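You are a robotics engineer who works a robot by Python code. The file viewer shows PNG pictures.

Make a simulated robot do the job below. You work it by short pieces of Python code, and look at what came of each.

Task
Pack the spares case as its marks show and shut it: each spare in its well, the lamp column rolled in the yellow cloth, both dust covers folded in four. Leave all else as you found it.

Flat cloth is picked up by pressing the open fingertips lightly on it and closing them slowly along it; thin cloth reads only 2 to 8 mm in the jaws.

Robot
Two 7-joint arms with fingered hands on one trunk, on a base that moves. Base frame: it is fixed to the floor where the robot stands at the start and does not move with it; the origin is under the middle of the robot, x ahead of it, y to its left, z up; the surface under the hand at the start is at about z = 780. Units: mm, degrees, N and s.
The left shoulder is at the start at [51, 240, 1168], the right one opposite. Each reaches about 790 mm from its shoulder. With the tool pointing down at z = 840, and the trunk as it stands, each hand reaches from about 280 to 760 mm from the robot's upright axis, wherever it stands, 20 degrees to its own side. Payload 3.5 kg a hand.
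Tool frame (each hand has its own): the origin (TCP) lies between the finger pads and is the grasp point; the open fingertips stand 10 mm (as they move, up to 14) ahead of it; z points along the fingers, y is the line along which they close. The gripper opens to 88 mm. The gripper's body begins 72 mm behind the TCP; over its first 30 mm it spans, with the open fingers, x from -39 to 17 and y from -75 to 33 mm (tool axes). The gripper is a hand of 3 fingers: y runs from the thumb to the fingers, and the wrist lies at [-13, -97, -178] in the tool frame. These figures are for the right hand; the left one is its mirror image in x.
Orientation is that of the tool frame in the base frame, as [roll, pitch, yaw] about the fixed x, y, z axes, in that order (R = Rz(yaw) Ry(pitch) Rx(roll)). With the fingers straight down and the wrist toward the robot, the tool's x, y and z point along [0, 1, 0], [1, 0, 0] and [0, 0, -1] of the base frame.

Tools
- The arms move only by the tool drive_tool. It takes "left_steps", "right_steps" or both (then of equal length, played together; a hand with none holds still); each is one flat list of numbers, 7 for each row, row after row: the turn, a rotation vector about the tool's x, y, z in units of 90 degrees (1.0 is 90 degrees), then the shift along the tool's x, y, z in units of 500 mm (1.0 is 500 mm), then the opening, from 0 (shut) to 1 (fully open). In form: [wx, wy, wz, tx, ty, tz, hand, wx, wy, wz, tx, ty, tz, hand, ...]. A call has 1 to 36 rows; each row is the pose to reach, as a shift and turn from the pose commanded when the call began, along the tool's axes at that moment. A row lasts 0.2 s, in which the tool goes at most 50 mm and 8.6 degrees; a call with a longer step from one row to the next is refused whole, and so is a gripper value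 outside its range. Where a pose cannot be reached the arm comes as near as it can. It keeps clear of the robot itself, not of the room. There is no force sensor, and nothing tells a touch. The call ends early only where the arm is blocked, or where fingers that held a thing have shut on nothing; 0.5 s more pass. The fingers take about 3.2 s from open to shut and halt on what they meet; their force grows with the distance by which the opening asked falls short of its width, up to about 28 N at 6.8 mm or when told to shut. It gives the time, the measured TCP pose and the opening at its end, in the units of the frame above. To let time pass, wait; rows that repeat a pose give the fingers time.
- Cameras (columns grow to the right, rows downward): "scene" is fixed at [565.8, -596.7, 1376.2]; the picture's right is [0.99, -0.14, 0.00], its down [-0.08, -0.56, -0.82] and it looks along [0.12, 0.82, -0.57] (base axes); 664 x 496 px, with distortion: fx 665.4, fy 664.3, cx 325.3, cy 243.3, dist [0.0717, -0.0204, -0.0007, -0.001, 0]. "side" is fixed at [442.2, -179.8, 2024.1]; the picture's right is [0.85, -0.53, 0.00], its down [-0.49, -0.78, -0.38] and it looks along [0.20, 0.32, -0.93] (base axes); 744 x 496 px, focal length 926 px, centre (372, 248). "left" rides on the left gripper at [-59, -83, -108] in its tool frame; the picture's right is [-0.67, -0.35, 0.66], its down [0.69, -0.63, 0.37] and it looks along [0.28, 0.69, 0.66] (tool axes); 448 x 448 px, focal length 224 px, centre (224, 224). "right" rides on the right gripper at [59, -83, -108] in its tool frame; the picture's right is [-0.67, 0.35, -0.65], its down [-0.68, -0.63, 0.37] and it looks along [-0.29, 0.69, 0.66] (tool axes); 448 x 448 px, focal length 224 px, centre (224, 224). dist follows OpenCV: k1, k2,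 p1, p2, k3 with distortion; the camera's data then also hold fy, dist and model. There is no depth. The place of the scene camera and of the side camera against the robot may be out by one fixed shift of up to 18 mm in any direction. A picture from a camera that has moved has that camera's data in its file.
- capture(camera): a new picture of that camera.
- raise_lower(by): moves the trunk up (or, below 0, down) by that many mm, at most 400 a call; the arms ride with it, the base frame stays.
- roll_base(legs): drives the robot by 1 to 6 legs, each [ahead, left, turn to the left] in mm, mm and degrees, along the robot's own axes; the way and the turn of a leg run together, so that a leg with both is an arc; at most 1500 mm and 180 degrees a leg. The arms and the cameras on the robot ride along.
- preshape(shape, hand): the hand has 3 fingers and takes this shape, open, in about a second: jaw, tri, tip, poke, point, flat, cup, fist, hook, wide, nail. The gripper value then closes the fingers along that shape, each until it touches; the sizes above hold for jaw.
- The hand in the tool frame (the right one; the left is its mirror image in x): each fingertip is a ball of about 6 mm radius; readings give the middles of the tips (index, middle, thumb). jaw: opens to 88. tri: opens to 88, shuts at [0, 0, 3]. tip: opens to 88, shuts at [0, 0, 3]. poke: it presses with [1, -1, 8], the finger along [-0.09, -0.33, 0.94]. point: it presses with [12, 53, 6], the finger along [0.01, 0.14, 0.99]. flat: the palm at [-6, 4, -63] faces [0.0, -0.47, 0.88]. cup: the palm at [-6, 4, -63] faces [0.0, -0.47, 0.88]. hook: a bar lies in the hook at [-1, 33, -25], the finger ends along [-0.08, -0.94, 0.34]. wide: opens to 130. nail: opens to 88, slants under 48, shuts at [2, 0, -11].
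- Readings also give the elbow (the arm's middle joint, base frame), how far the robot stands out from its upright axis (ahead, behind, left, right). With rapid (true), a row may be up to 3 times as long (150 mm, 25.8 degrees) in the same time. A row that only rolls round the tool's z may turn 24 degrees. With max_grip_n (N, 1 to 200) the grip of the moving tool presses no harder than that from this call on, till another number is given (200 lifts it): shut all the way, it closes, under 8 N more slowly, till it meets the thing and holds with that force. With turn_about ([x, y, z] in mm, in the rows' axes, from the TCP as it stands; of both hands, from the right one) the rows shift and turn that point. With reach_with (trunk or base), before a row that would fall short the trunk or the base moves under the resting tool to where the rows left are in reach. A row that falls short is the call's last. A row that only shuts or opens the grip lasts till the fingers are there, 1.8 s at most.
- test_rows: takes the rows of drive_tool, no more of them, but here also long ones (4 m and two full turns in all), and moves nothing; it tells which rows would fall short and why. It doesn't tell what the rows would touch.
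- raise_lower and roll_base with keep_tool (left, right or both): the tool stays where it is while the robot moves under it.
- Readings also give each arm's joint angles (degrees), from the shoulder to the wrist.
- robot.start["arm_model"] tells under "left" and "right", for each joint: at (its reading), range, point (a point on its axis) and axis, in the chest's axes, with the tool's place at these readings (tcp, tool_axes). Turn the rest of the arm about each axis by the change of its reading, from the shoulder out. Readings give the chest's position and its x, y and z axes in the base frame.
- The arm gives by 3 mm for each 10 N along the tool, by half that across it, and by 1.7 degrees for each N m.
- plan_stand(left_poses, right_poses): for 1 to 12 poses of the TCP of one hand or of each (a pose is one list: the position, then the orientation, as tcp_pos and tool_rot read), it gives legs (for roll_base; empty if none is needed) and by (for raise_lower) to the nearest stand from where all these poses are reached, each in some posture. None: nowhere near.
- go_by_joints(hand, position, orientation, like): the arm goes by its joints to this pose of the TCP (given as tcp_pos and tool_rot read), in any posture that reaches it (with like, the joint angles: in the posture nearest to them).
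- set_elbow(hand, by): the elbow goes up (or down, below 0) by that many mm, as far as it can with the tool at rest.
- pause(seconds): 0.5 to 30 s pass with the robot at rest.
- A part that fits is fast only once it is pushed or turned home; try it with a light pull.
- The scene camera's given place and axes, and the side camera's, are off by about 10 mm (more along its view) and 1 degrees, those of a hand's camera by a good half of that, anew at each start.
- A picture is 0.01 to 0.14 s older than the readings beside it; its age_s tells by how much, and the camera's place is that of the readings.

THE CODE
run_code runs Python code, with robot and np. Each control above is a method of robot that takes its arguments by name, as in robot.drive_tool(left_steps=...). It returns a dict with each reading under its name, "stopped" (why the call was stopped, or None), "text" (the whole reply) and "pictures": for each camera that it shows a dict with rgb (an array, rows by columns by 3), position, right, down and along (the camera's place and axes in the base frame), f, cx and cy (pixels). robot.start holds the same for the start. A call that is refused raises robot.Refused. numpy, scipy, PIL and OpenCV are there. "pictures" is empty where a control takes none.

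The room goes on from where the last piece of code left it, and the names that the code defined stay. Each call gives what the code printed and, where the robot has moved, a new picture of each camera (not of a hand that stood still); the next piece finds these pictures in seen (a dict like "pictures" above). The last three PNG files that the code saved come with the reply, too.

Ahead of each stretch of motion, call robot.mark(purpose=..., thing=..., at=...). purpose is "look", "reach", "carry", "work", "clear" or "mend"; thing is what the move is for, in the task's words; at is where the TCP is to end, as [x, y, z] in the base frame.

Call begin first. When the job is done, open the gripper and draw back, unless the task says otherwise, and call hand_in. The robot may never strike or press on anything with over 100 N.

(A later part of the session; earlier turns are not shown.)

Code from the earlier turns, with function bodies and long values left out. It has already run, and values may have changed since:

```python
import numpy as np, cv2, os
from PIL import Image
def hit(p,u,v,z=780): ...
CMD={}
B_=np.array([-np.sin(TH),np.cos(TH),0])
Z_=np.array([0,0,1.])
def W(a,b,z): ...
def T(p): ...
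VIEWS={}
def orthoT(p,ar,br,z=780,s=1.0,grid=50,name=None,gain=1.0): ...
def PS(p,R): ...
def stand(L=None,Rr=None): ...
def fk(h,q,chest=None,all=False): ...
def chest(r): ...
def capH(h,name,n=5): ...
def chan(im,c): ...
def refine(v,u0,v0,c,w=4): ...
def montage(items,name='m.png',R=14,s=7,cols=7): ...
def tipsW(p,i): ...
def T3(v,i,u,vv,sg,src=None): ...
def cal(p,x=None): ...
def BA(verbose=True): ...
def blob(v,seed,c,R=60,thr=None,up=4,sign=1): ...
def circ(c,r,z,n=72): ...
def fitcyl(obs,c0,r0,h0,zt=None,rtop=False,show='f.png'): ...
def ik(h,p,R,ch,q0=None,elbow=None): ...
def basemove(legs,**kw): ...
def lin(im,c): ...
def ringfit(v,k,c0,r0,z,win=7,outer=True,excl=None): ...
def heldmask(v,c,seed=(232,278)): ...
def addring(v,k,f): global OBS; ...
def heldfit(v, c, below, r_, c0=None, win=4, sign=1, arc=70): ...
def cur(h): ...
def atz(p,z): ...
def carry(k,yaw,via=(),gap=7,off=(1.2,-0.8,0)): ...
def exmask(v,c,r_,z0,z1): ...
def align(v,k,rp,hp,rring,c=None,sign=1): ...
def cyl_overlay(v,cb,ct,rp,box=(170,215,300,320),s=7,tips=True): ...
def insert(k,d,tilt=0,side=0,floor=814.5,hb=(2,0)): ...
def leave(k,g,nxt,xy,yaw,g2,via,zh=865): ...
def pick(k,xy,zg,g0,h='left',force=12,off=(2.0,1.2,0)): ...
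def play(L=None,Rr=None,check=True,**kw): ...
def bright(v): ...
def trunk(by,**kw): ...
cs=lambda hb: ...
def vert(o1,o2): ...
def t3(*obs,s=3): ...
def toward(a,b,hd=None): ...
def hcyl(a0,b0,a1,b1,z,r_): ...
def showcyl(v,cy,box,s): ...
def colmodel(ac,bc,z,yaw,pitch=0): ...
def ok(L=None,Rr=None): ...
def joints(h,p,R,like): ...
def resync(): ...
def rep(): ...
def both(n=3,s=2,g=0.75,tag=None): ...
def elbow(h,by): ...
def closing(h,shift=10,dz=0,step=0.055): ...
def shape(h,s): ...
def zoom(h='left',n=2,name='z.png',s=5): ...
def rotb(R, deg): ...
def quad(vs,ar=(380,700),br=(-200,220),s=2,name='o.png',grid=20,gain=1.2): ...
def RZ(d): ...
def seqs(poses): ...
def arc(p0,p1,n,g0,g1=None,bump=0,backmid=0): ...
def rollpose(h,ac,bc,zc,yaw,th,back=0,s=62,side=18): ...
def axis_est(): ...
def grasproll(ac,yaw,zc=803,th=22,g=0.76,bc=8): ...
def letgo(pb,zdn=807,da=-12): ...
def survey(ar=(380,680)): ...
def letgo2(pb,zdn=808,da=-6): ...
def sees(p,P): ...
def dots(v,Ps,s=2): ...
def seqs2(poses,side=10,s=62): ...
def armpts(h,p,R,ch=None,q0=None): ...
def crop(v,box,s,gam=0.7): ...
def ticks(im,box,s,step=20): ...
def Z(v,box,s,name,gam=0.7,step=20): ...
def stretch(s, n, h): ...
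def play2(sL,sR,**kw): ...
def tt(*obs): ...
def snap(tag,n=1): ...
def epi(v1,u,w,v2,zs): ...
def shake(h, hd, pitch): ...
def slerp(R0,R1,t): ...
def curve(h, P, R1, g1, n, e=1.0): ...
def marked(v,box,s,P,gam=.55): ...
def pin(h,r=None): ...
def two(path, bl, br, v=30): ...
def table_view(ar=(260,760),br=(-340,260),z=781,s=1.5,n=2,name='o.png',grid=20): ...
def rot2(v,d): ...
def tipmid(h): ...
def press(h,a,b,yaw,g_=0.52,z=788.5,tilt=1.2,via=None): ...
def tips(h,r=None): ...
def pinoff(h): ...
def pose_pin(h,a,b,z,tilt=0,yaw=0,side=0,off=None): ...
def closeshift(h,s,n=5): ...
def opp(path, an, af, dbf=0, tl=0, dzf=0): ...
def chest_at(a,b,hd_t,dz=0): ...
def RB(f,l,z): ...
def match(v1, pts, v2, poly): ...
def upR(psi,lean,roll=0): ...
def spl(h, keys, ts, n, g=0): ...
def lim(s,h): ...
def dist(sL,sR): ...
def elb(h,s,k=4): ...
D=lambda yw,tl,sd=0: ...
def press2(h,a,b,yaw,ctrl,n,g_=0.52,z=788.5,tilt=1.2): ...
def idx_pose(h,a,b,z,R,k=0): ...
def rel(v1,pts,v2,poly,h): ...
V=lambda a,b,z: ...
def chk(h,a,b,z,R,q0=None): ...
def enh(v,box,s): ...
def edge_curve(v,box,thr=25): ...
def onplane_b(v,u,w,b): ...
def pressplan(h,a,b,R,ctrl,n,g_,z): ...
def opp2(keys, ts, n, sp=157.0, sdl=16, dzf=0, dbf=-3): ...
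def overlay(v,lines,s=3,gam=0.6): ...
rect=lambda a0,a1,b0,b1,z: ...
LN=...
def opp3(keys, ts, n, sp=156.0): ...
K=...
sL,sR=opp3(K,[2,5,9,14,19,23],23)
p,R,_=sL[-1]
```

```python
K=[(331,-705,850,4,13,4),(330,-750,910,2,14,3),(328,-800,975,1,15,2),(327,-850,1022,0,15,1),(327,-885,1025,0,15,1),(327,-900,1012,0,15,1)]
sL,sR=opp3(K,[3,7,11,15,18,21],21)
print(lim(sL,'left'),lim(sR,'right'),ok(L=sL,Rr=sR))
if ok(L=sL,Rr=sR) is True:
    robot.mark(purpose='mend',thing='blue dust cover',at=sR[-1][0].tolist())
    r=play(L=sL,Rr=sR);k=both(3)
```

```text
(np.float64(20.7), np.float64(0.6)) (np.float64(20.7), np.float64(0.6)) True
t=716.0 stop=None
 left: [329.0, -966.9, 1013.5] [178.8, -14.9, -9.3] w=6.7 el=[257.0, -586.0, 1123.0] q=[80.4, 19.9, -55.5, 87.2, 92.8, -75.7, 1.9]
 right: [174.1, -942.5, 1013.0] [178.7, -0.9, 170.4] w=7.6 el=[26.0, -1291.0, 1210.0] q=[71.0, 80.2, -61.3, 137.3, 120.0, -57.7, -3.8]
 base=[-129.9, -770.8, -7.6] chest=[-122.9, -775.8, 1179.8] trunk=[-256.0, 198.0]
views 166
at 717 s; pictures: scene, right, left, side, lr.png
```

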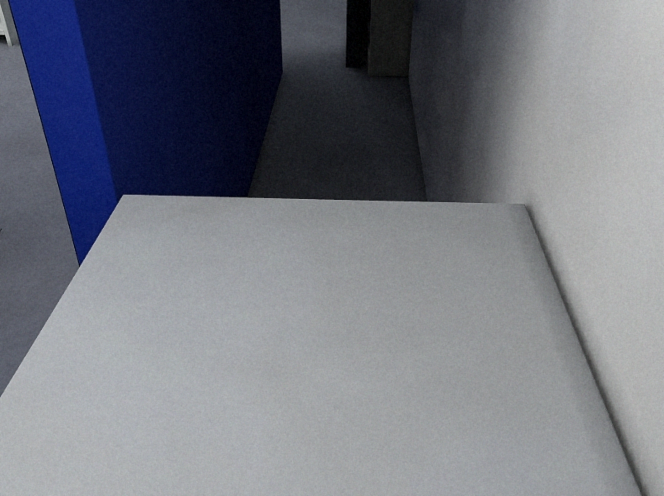

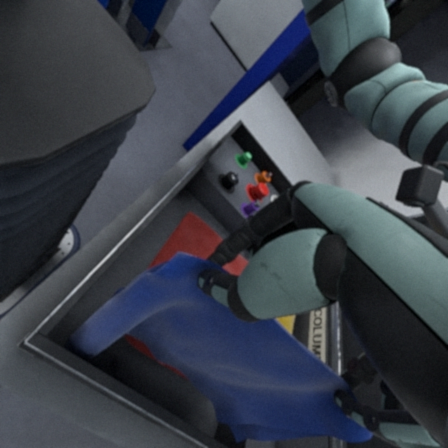

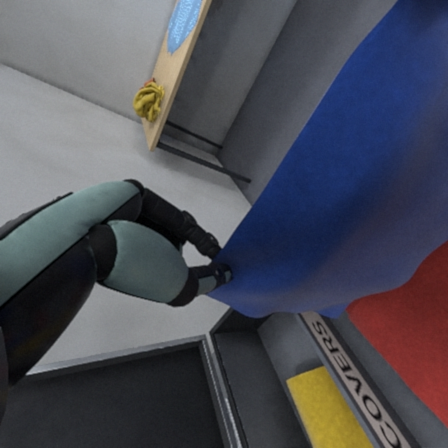

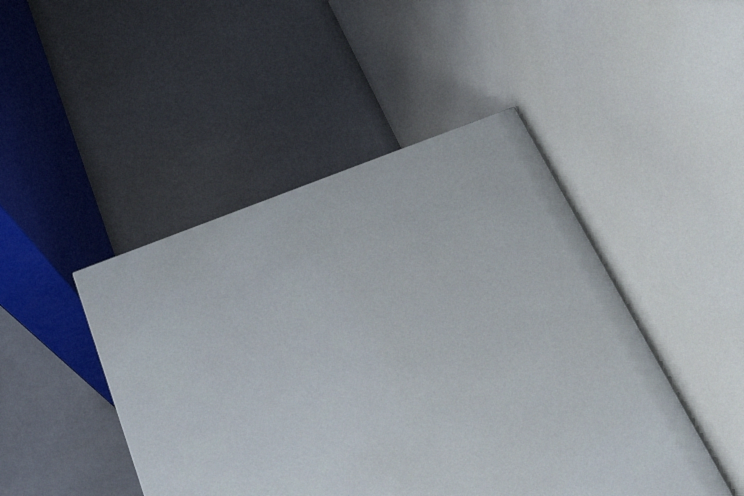

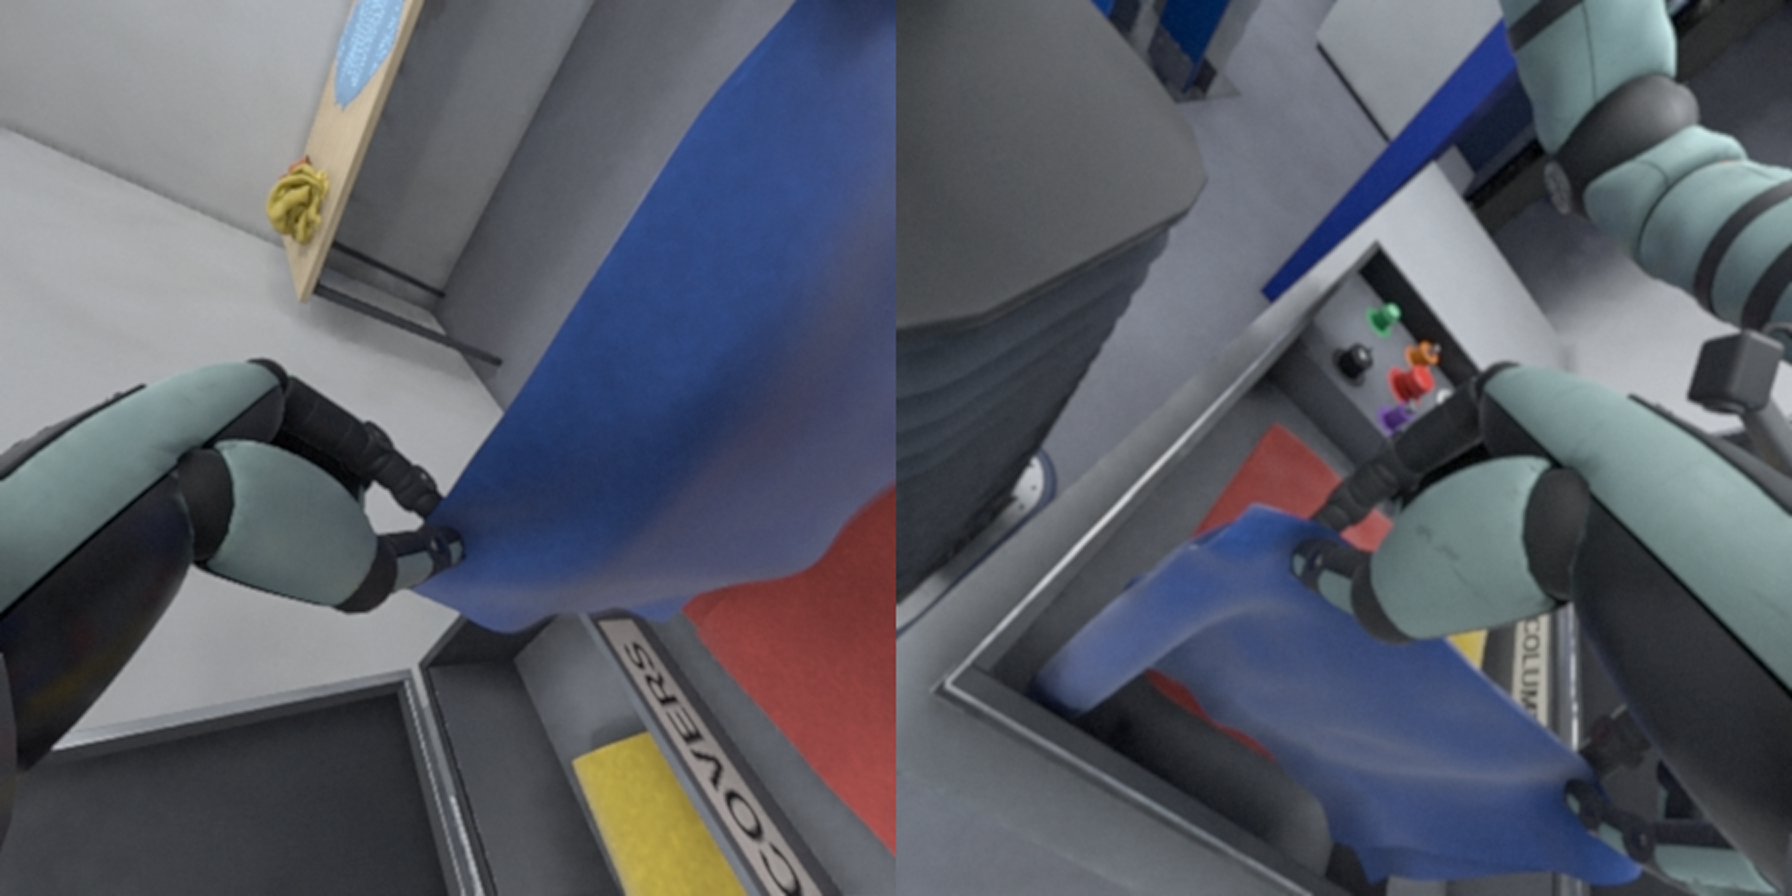

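```python
capH('left','l167',3);capH('right','r167',3)
Z('r167',(50,240,400,448),4,'b.png',0.5,10);Z('l167',(190,230,448,350),5,'a.png',0.5,10)
```

```text
at 718 s; pictures: b.png, a.png
```

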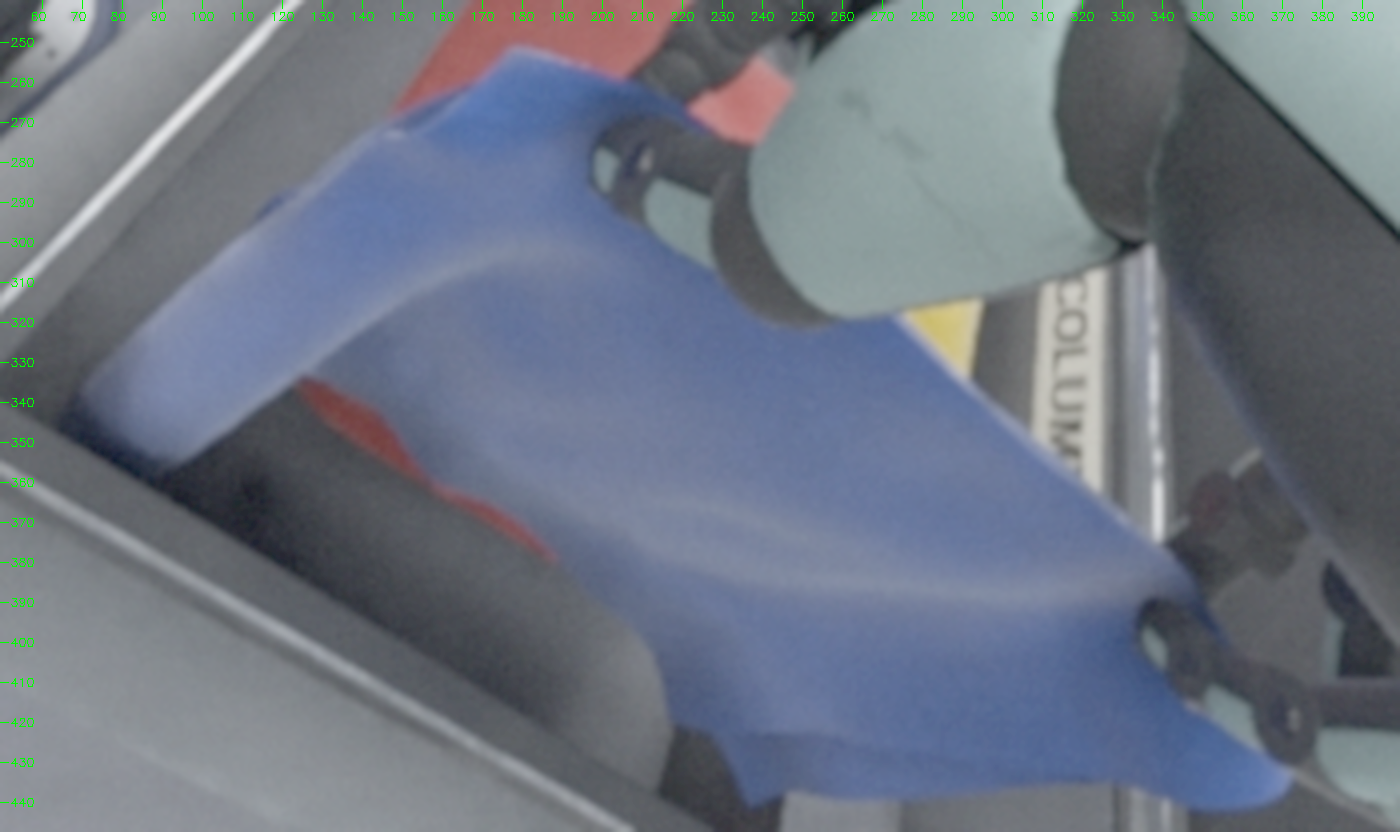

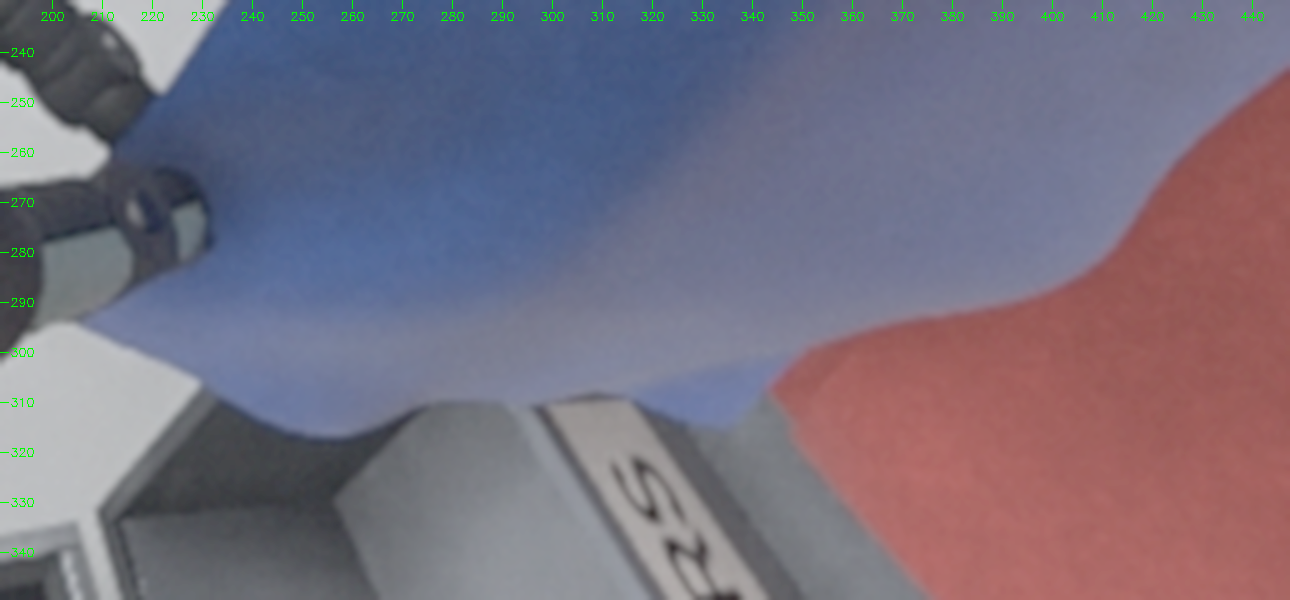

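```python
pl=pin('left');print(T(pl))
for u,w in [(237,441),(218,421),(229,423),(280,438),(325,435)]:
    print((u,w),[(T(hit(cal('r167'),u,w,z)).round().tolist(),round(np.linalg.norm(hit(cal('r167'),u,w,z)-pl))) for z in (830,850,870,900)])
Image.fromarray(overlay('r167',LN,s=4,gam=0.5)[1200:,200:1600]).save('a.png')
```

```text
[ 482.62 -899.47 1011.77]
(237, 441) [([567.0, -941.0, 830.0], 205), ([547.0, -943.0, 850.0], 179), ([526.0, -946.0, 870.0], 155), ([496.0, -950.0, 900.0], 123)]
(218, 421) [([526.0, -934.0, 830.0], 190), ([509.0, -937.0, 850.0], 168), ([491.0, -940.0, 870.0], 148), ([464.0, -944.0, 900.0], 122)]
(229, 423) [([546.0, -929.0, 830.0], 195), ([527.0, -932.0, 850.0], 171), ([508.0, -936.0, 870.0], 148), ([479.0, -941.0, 900.0], 119)]
(280, 438) [([656.0, -910.0, 830.0], 251), ([629.0, -915.0, 850.0], 219), ([602.0, -920.0, 870.0], 187), ([562.0, -927.0, 900.0], 140)]
(325, 435) [([784.0, -866.0, 830.0], 353), ([748.0, -874.0, 850.0], 312), ([713.0, -882.0, 870.0], 271), ([660.0, -893.0, 900.0], 210)]
at 718 s; pictures: a.png
```

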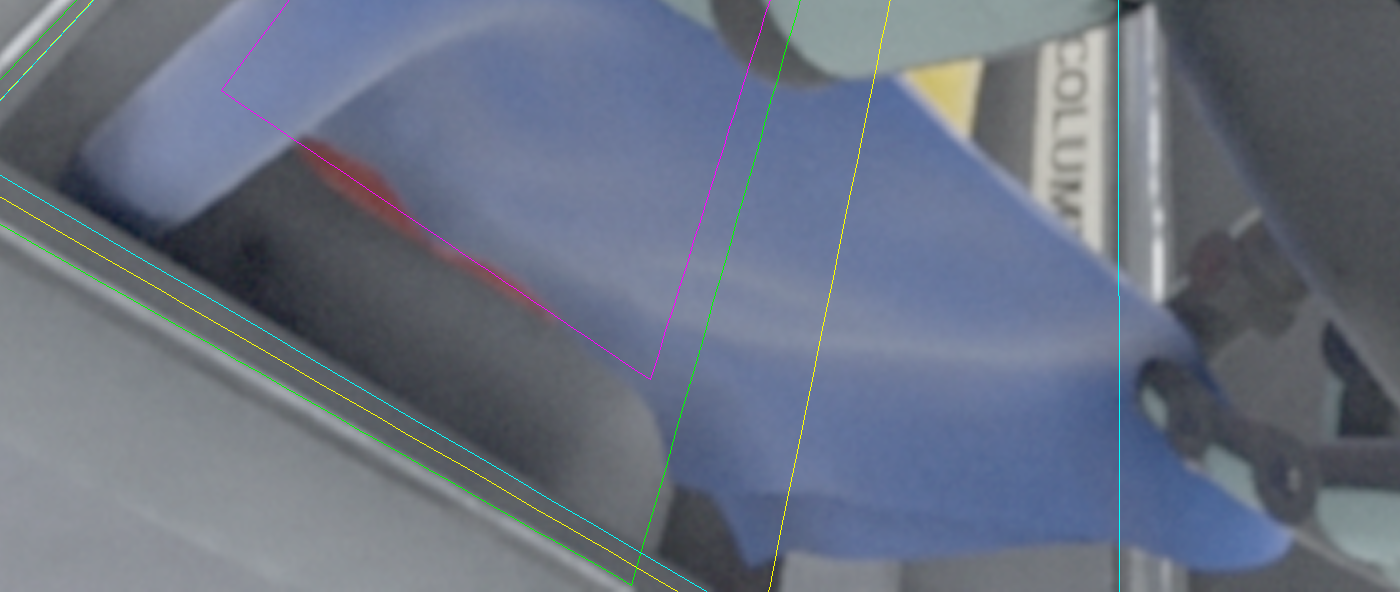

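```python
K=[(327,-901,995,0,15,1),(327,-893,979,0,15,1),(328,-872,969,0,15,1),(329,-840,958,1,15,2),(330,-800,936,2,14,3),(330,-750,892,4,14,4),(330,-704,843,5,13,5),(330,-676,816,5,13,5)]
sL,sR=opp3(K,[2,4,7,10,14,19,24,28],28)
print(lim(sL,'left'),lim(sR,'right'),ok(L=sL,Rr=sR))
if ok(L=sL,Rr=sR) is True:
    robot.mark(purpose='mend',thing='blue dust cover',at=sR[-1][0].tolist())
    r=play(L=sL,Rr=sR);k=both(3)
```

```text
(np.float64(14.3), np.float64(0.4)) (np.float64(14.3), np.float64(0.5)) True
t=724.4 stop=None
 left: [368.6, -746.0, 817.4] [-175.9, -13.0, -10.8] w=6.7 el=[189.0, -423.0, 1028.0] q=[49.7, 41.9, -53.9, 92.7, 91.7, -64.9, -31.8]
 right: [215.0, -722.7, 817.0] [173.8, -4.7, 170.8] w=7.6 el=[140.0, -1113.0, 1028.0] q=[60.4, 27.0, -77.3, 101.5, 77.3, -48.0, 8.6]
 base=[-129.9, -770.8, -7.6] chest=[-122.9, -773.8, 1180.8] trunk=[-256.0, 198.0]
views 167
at 724 s; pictures: scene, right, left, side, lr.png
```

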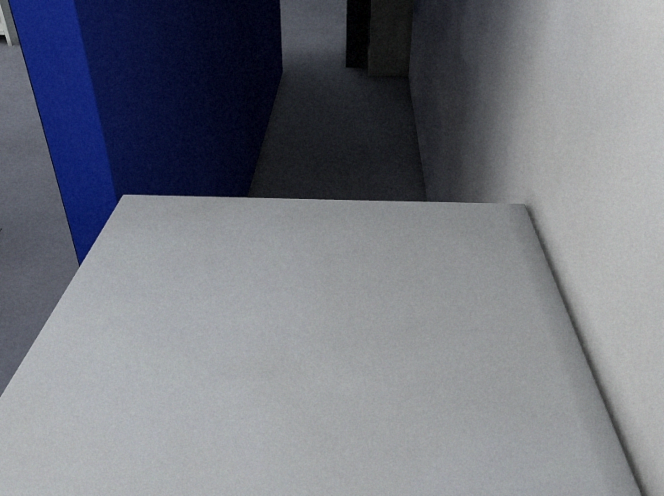

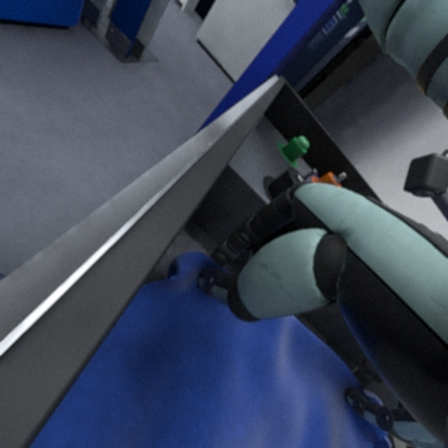

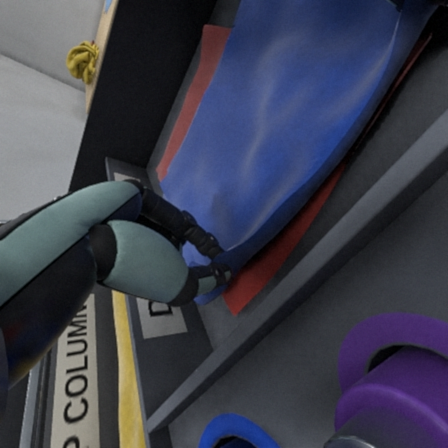

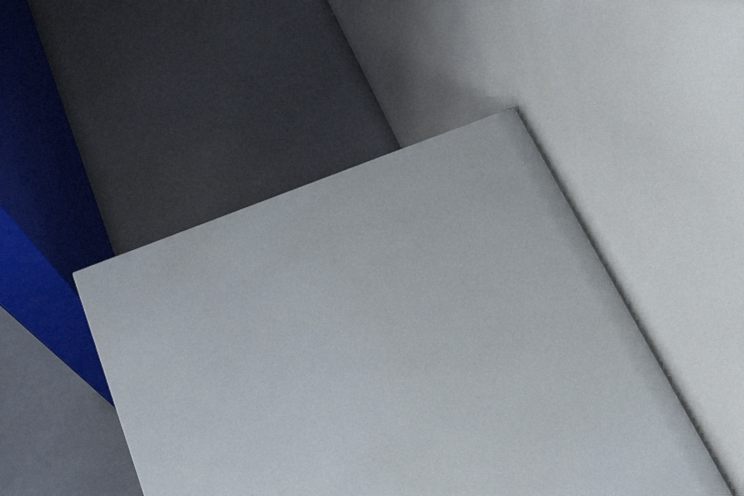

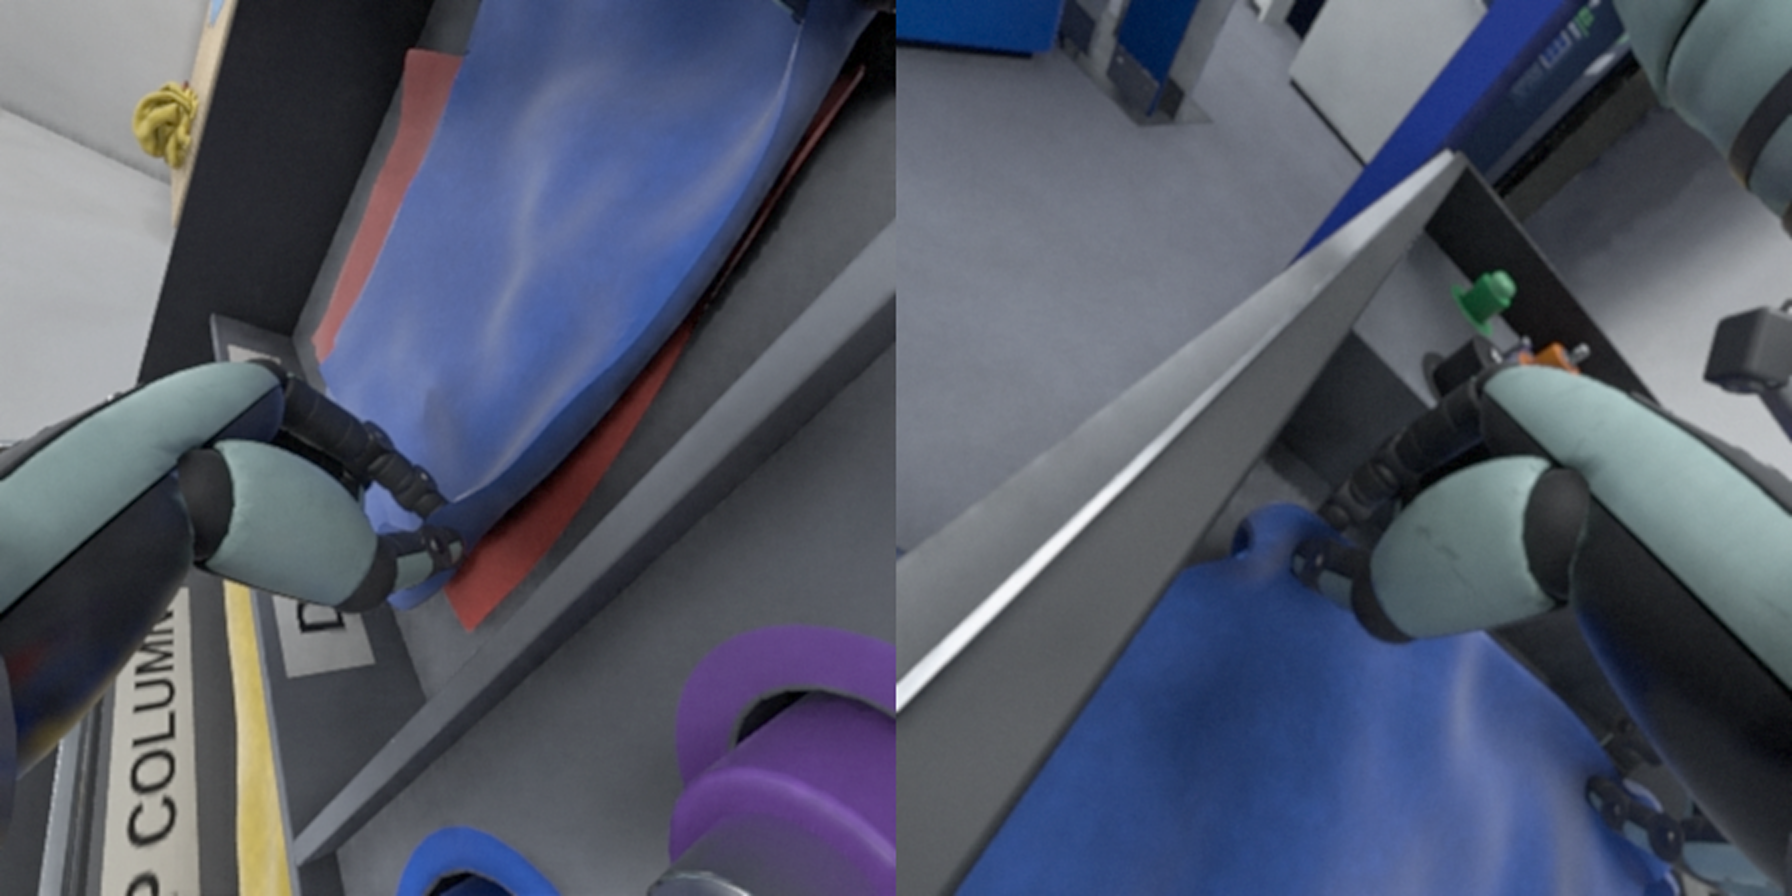

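```python
out=[]
for h in('left','right'):
    p,R,g=CMD[h]
    out.append([(p-Z_*3,R,0.0),(p-Z_*3,R,0.36),(p+Z_*8,R,0.36),(p+Z_*28,R,0.36),(p+Z_*58-B_*5,R,0.36),(p+Z_*95-B_*20,R,0.36),(p+Z_*130-B_*45,R,0.36),(p+Z_*160-B_*75,R,0.36)])
robot.mark(purpose='clear',thing='blue dust cover',at=out[1][-1][0].tolist())
r=play(L=out[0],Rr=out[1]);k=both(4,g=0.6)
```

```text
t=727.2 stop=None
 left: [356.6, -820.5, 977.7] [-175.9, -13.0, -10.8] w=32.8 el=[246.0, -466.0, 1116.0] q=[71.1, 40.9, -54.9, 100.3, 102.0, -77.8, -6.9]
 right: [201.9, -796.5, 976.9] [173.8, -5.1, 170.6] w=29.1 el=[141.0, -1195.0, 1140.0] q=[74.0, 48.5, -67.8, 124.9, 98.1, -56.4, 17.8]
 base=[-129.9, -770.8, -7.6] chest=[-122.5, -773.8, 1180.7] trunk=[-256.0, 198.0]
views 168
at 727 s; pictures: scene, right, left, side, lr.png
```

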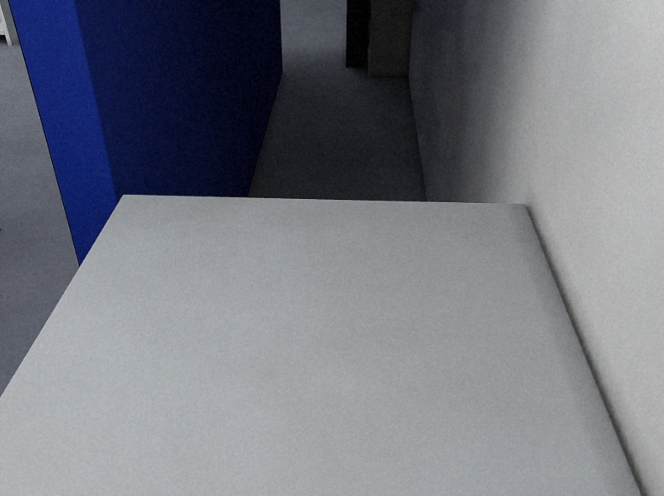

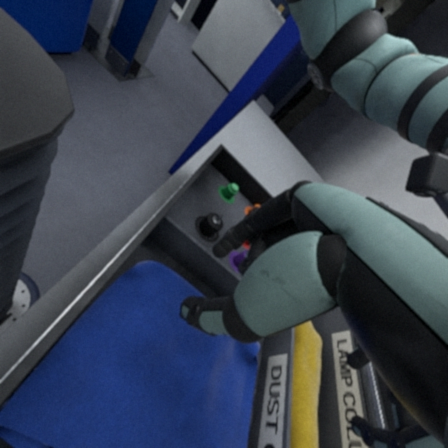

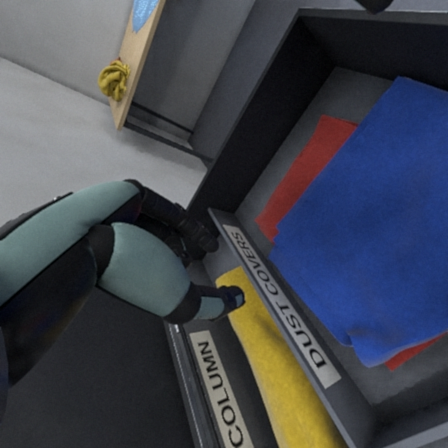

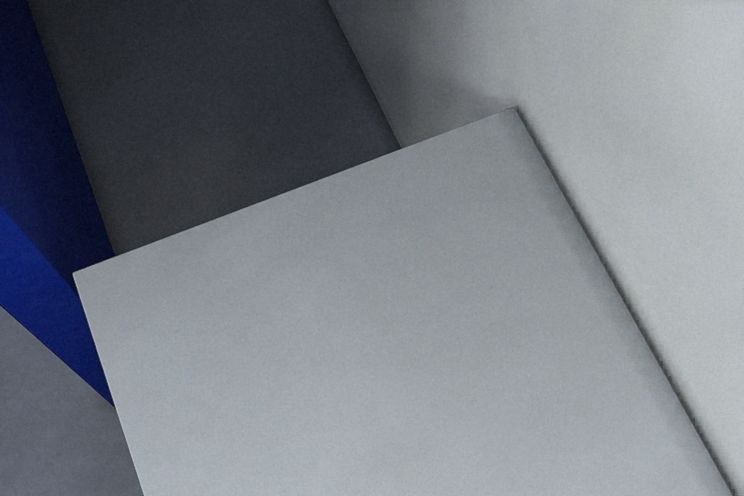

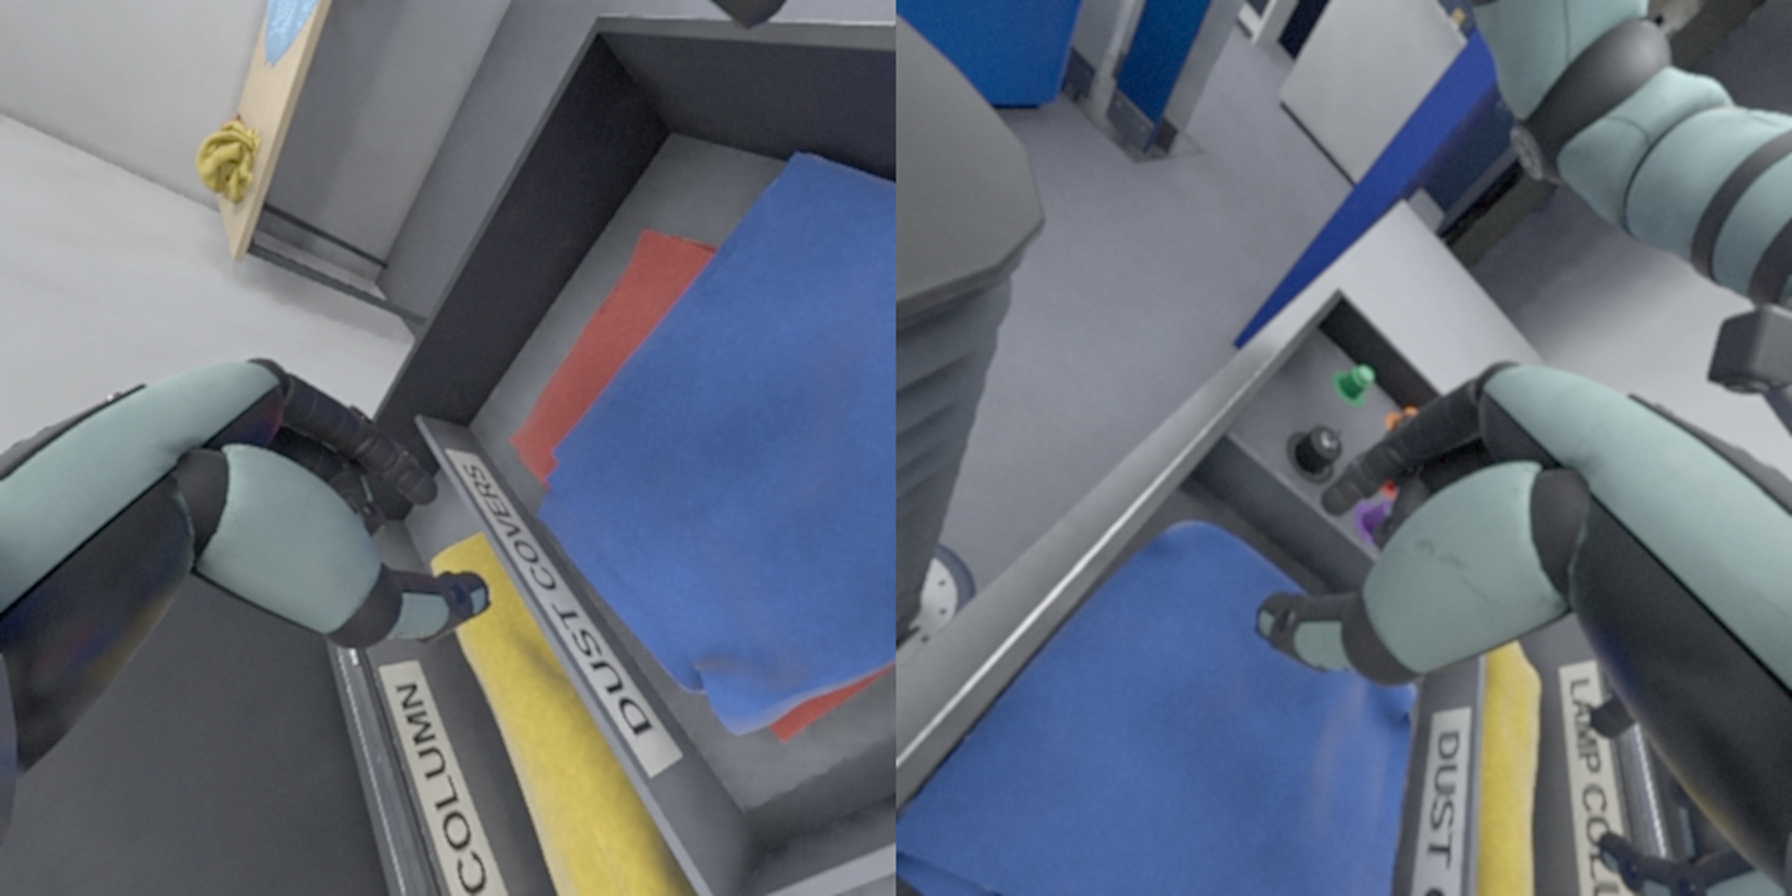

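```python
capH('left','l169',8);capH('right','r169',8)
orthoT(cal('l169'),(270,580),(-970,-620),z=802,s=3.0,grid=50,name='a.png',gain=1.8)
orthoT(cal('r169'),(270,580),(-970,-620),z=802,s=3.0,grid=50,name='b.png',gain=1.8)
Z('l169',(250,200,420,400),6,'c.png',0.5,10)
```

```text
at 727 s; pictures: a.png, b.png, c.png
```

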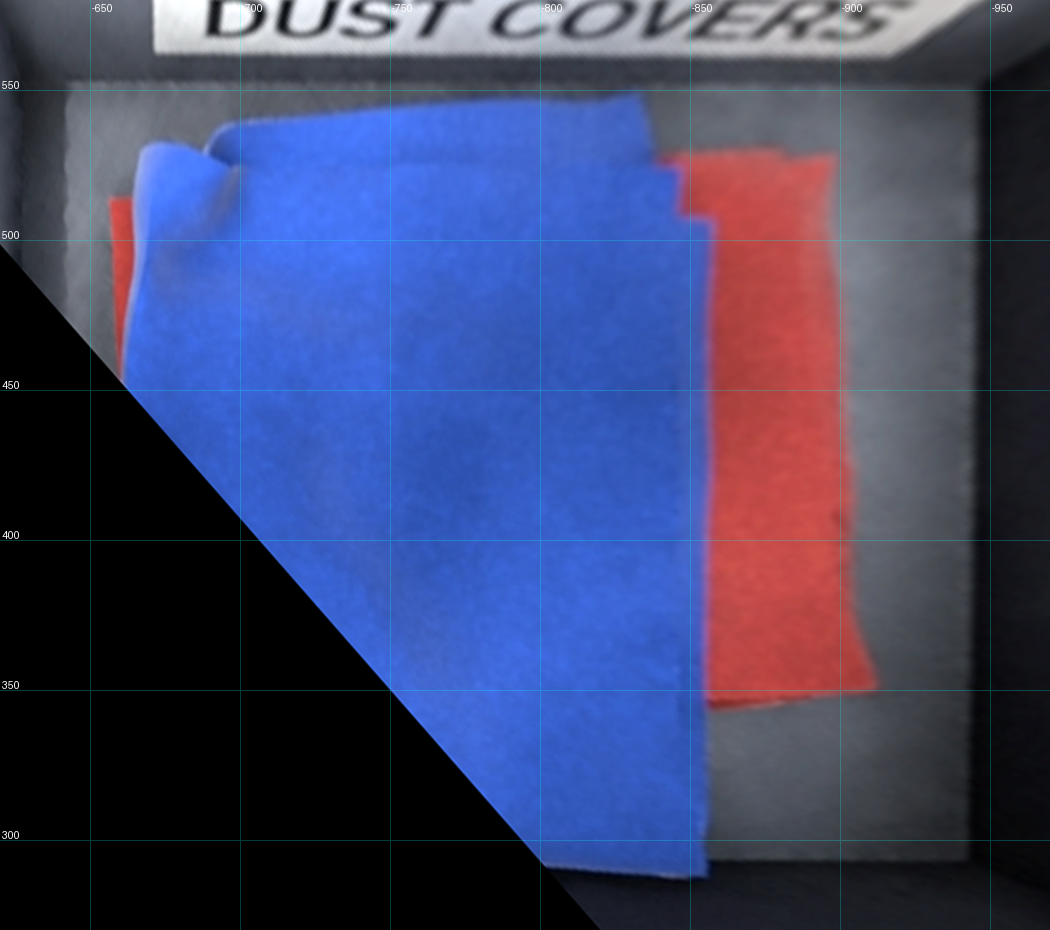

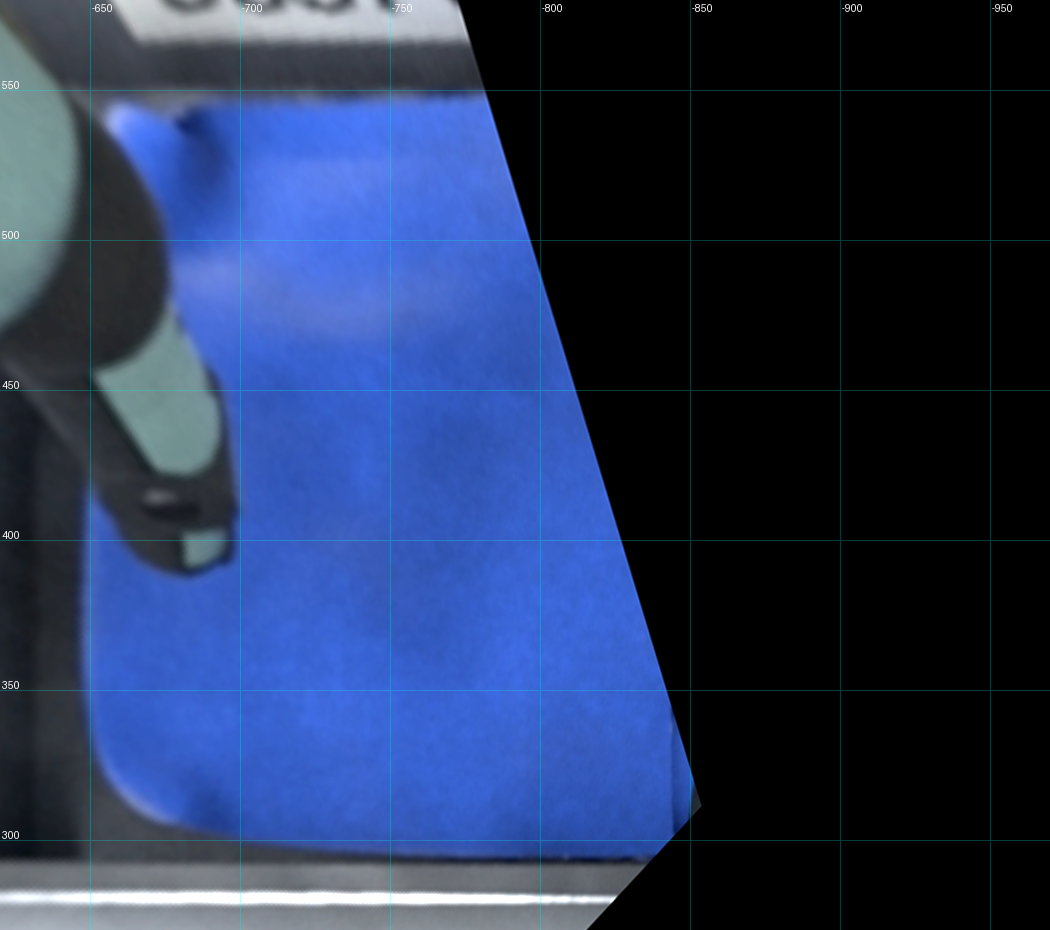

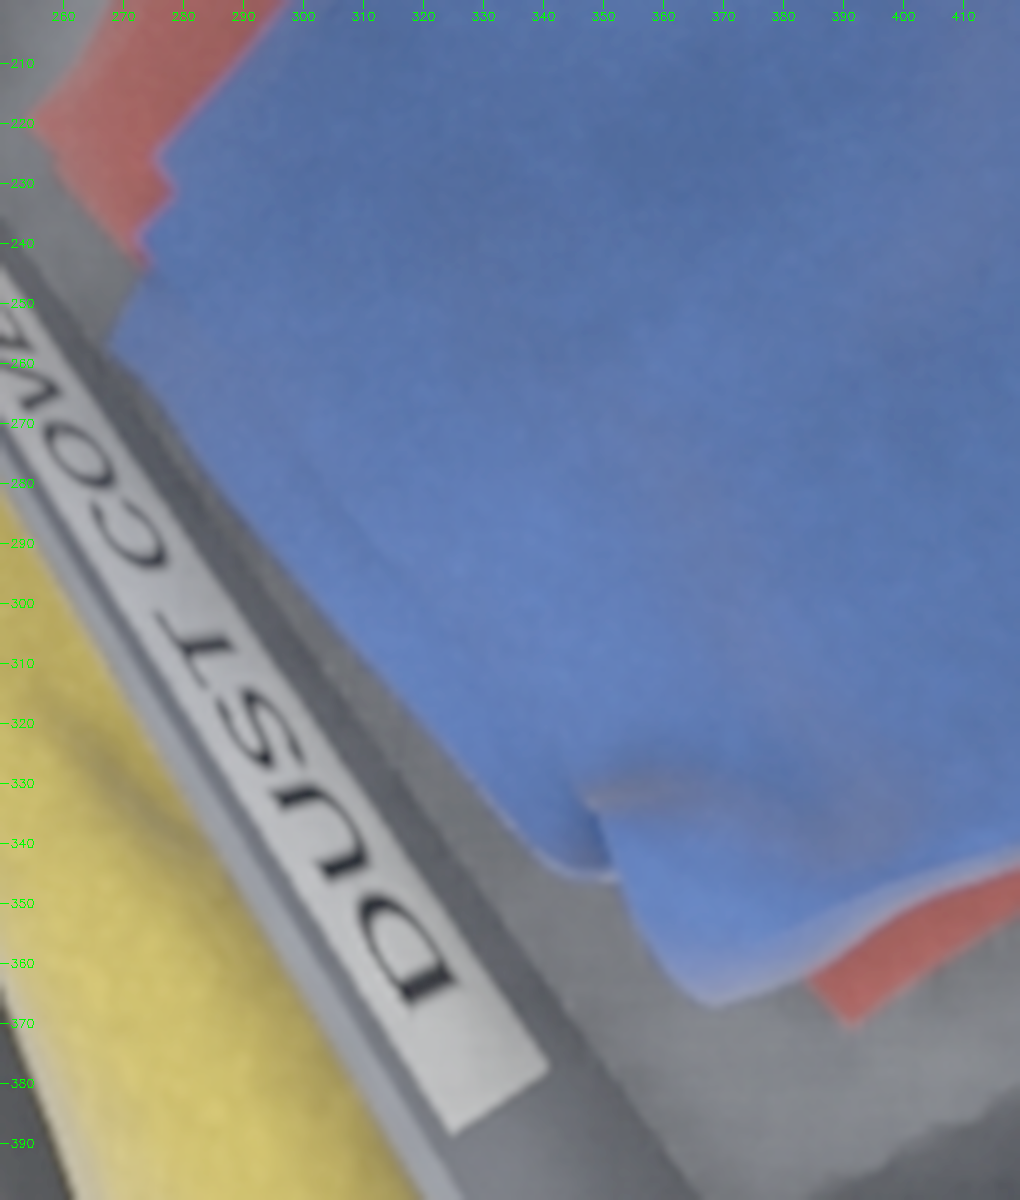

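```python
for v in ['rLid1','rLid2','lLid1','l147','r1','l162']:
    if v in VIEWS: print(v,T(np.array(cal(v)['position'])).round())
im=[ticks(crop(v,(0,0,448,448),2,0.6),(0,0,448,448),2,50) for v in ['rLid1','rLid2']];Image.fromarray(np.hstack(im)).save('a.png')
im=[ticks(crop(v,(0,0,448,448),2,0.6),(0,0,448,448),2,50) for v in ['lLid1','l147']];Image.fromarray(np.hstack(im)).save('b.png')
im=[ticks(crop(v,(0,0,448,448),2,0.6),(0,0,448,448),2,50) for v in ['r1','l162']];Image.fromarray(np.hstack(im)).save('c.png')
```

```text
rLid1 [ 337. -979. 1086.]
rLid2 [ 252. -374. 1086.]
lLid1 [ 475. -562. 1094.]
l147 [ 452.   25. 1251.]
r1 [ 410. -131. 1199.]
l162 [ 461.   37. 1165.]
at 727 s; pictures: a.png, b.png, c.png
```

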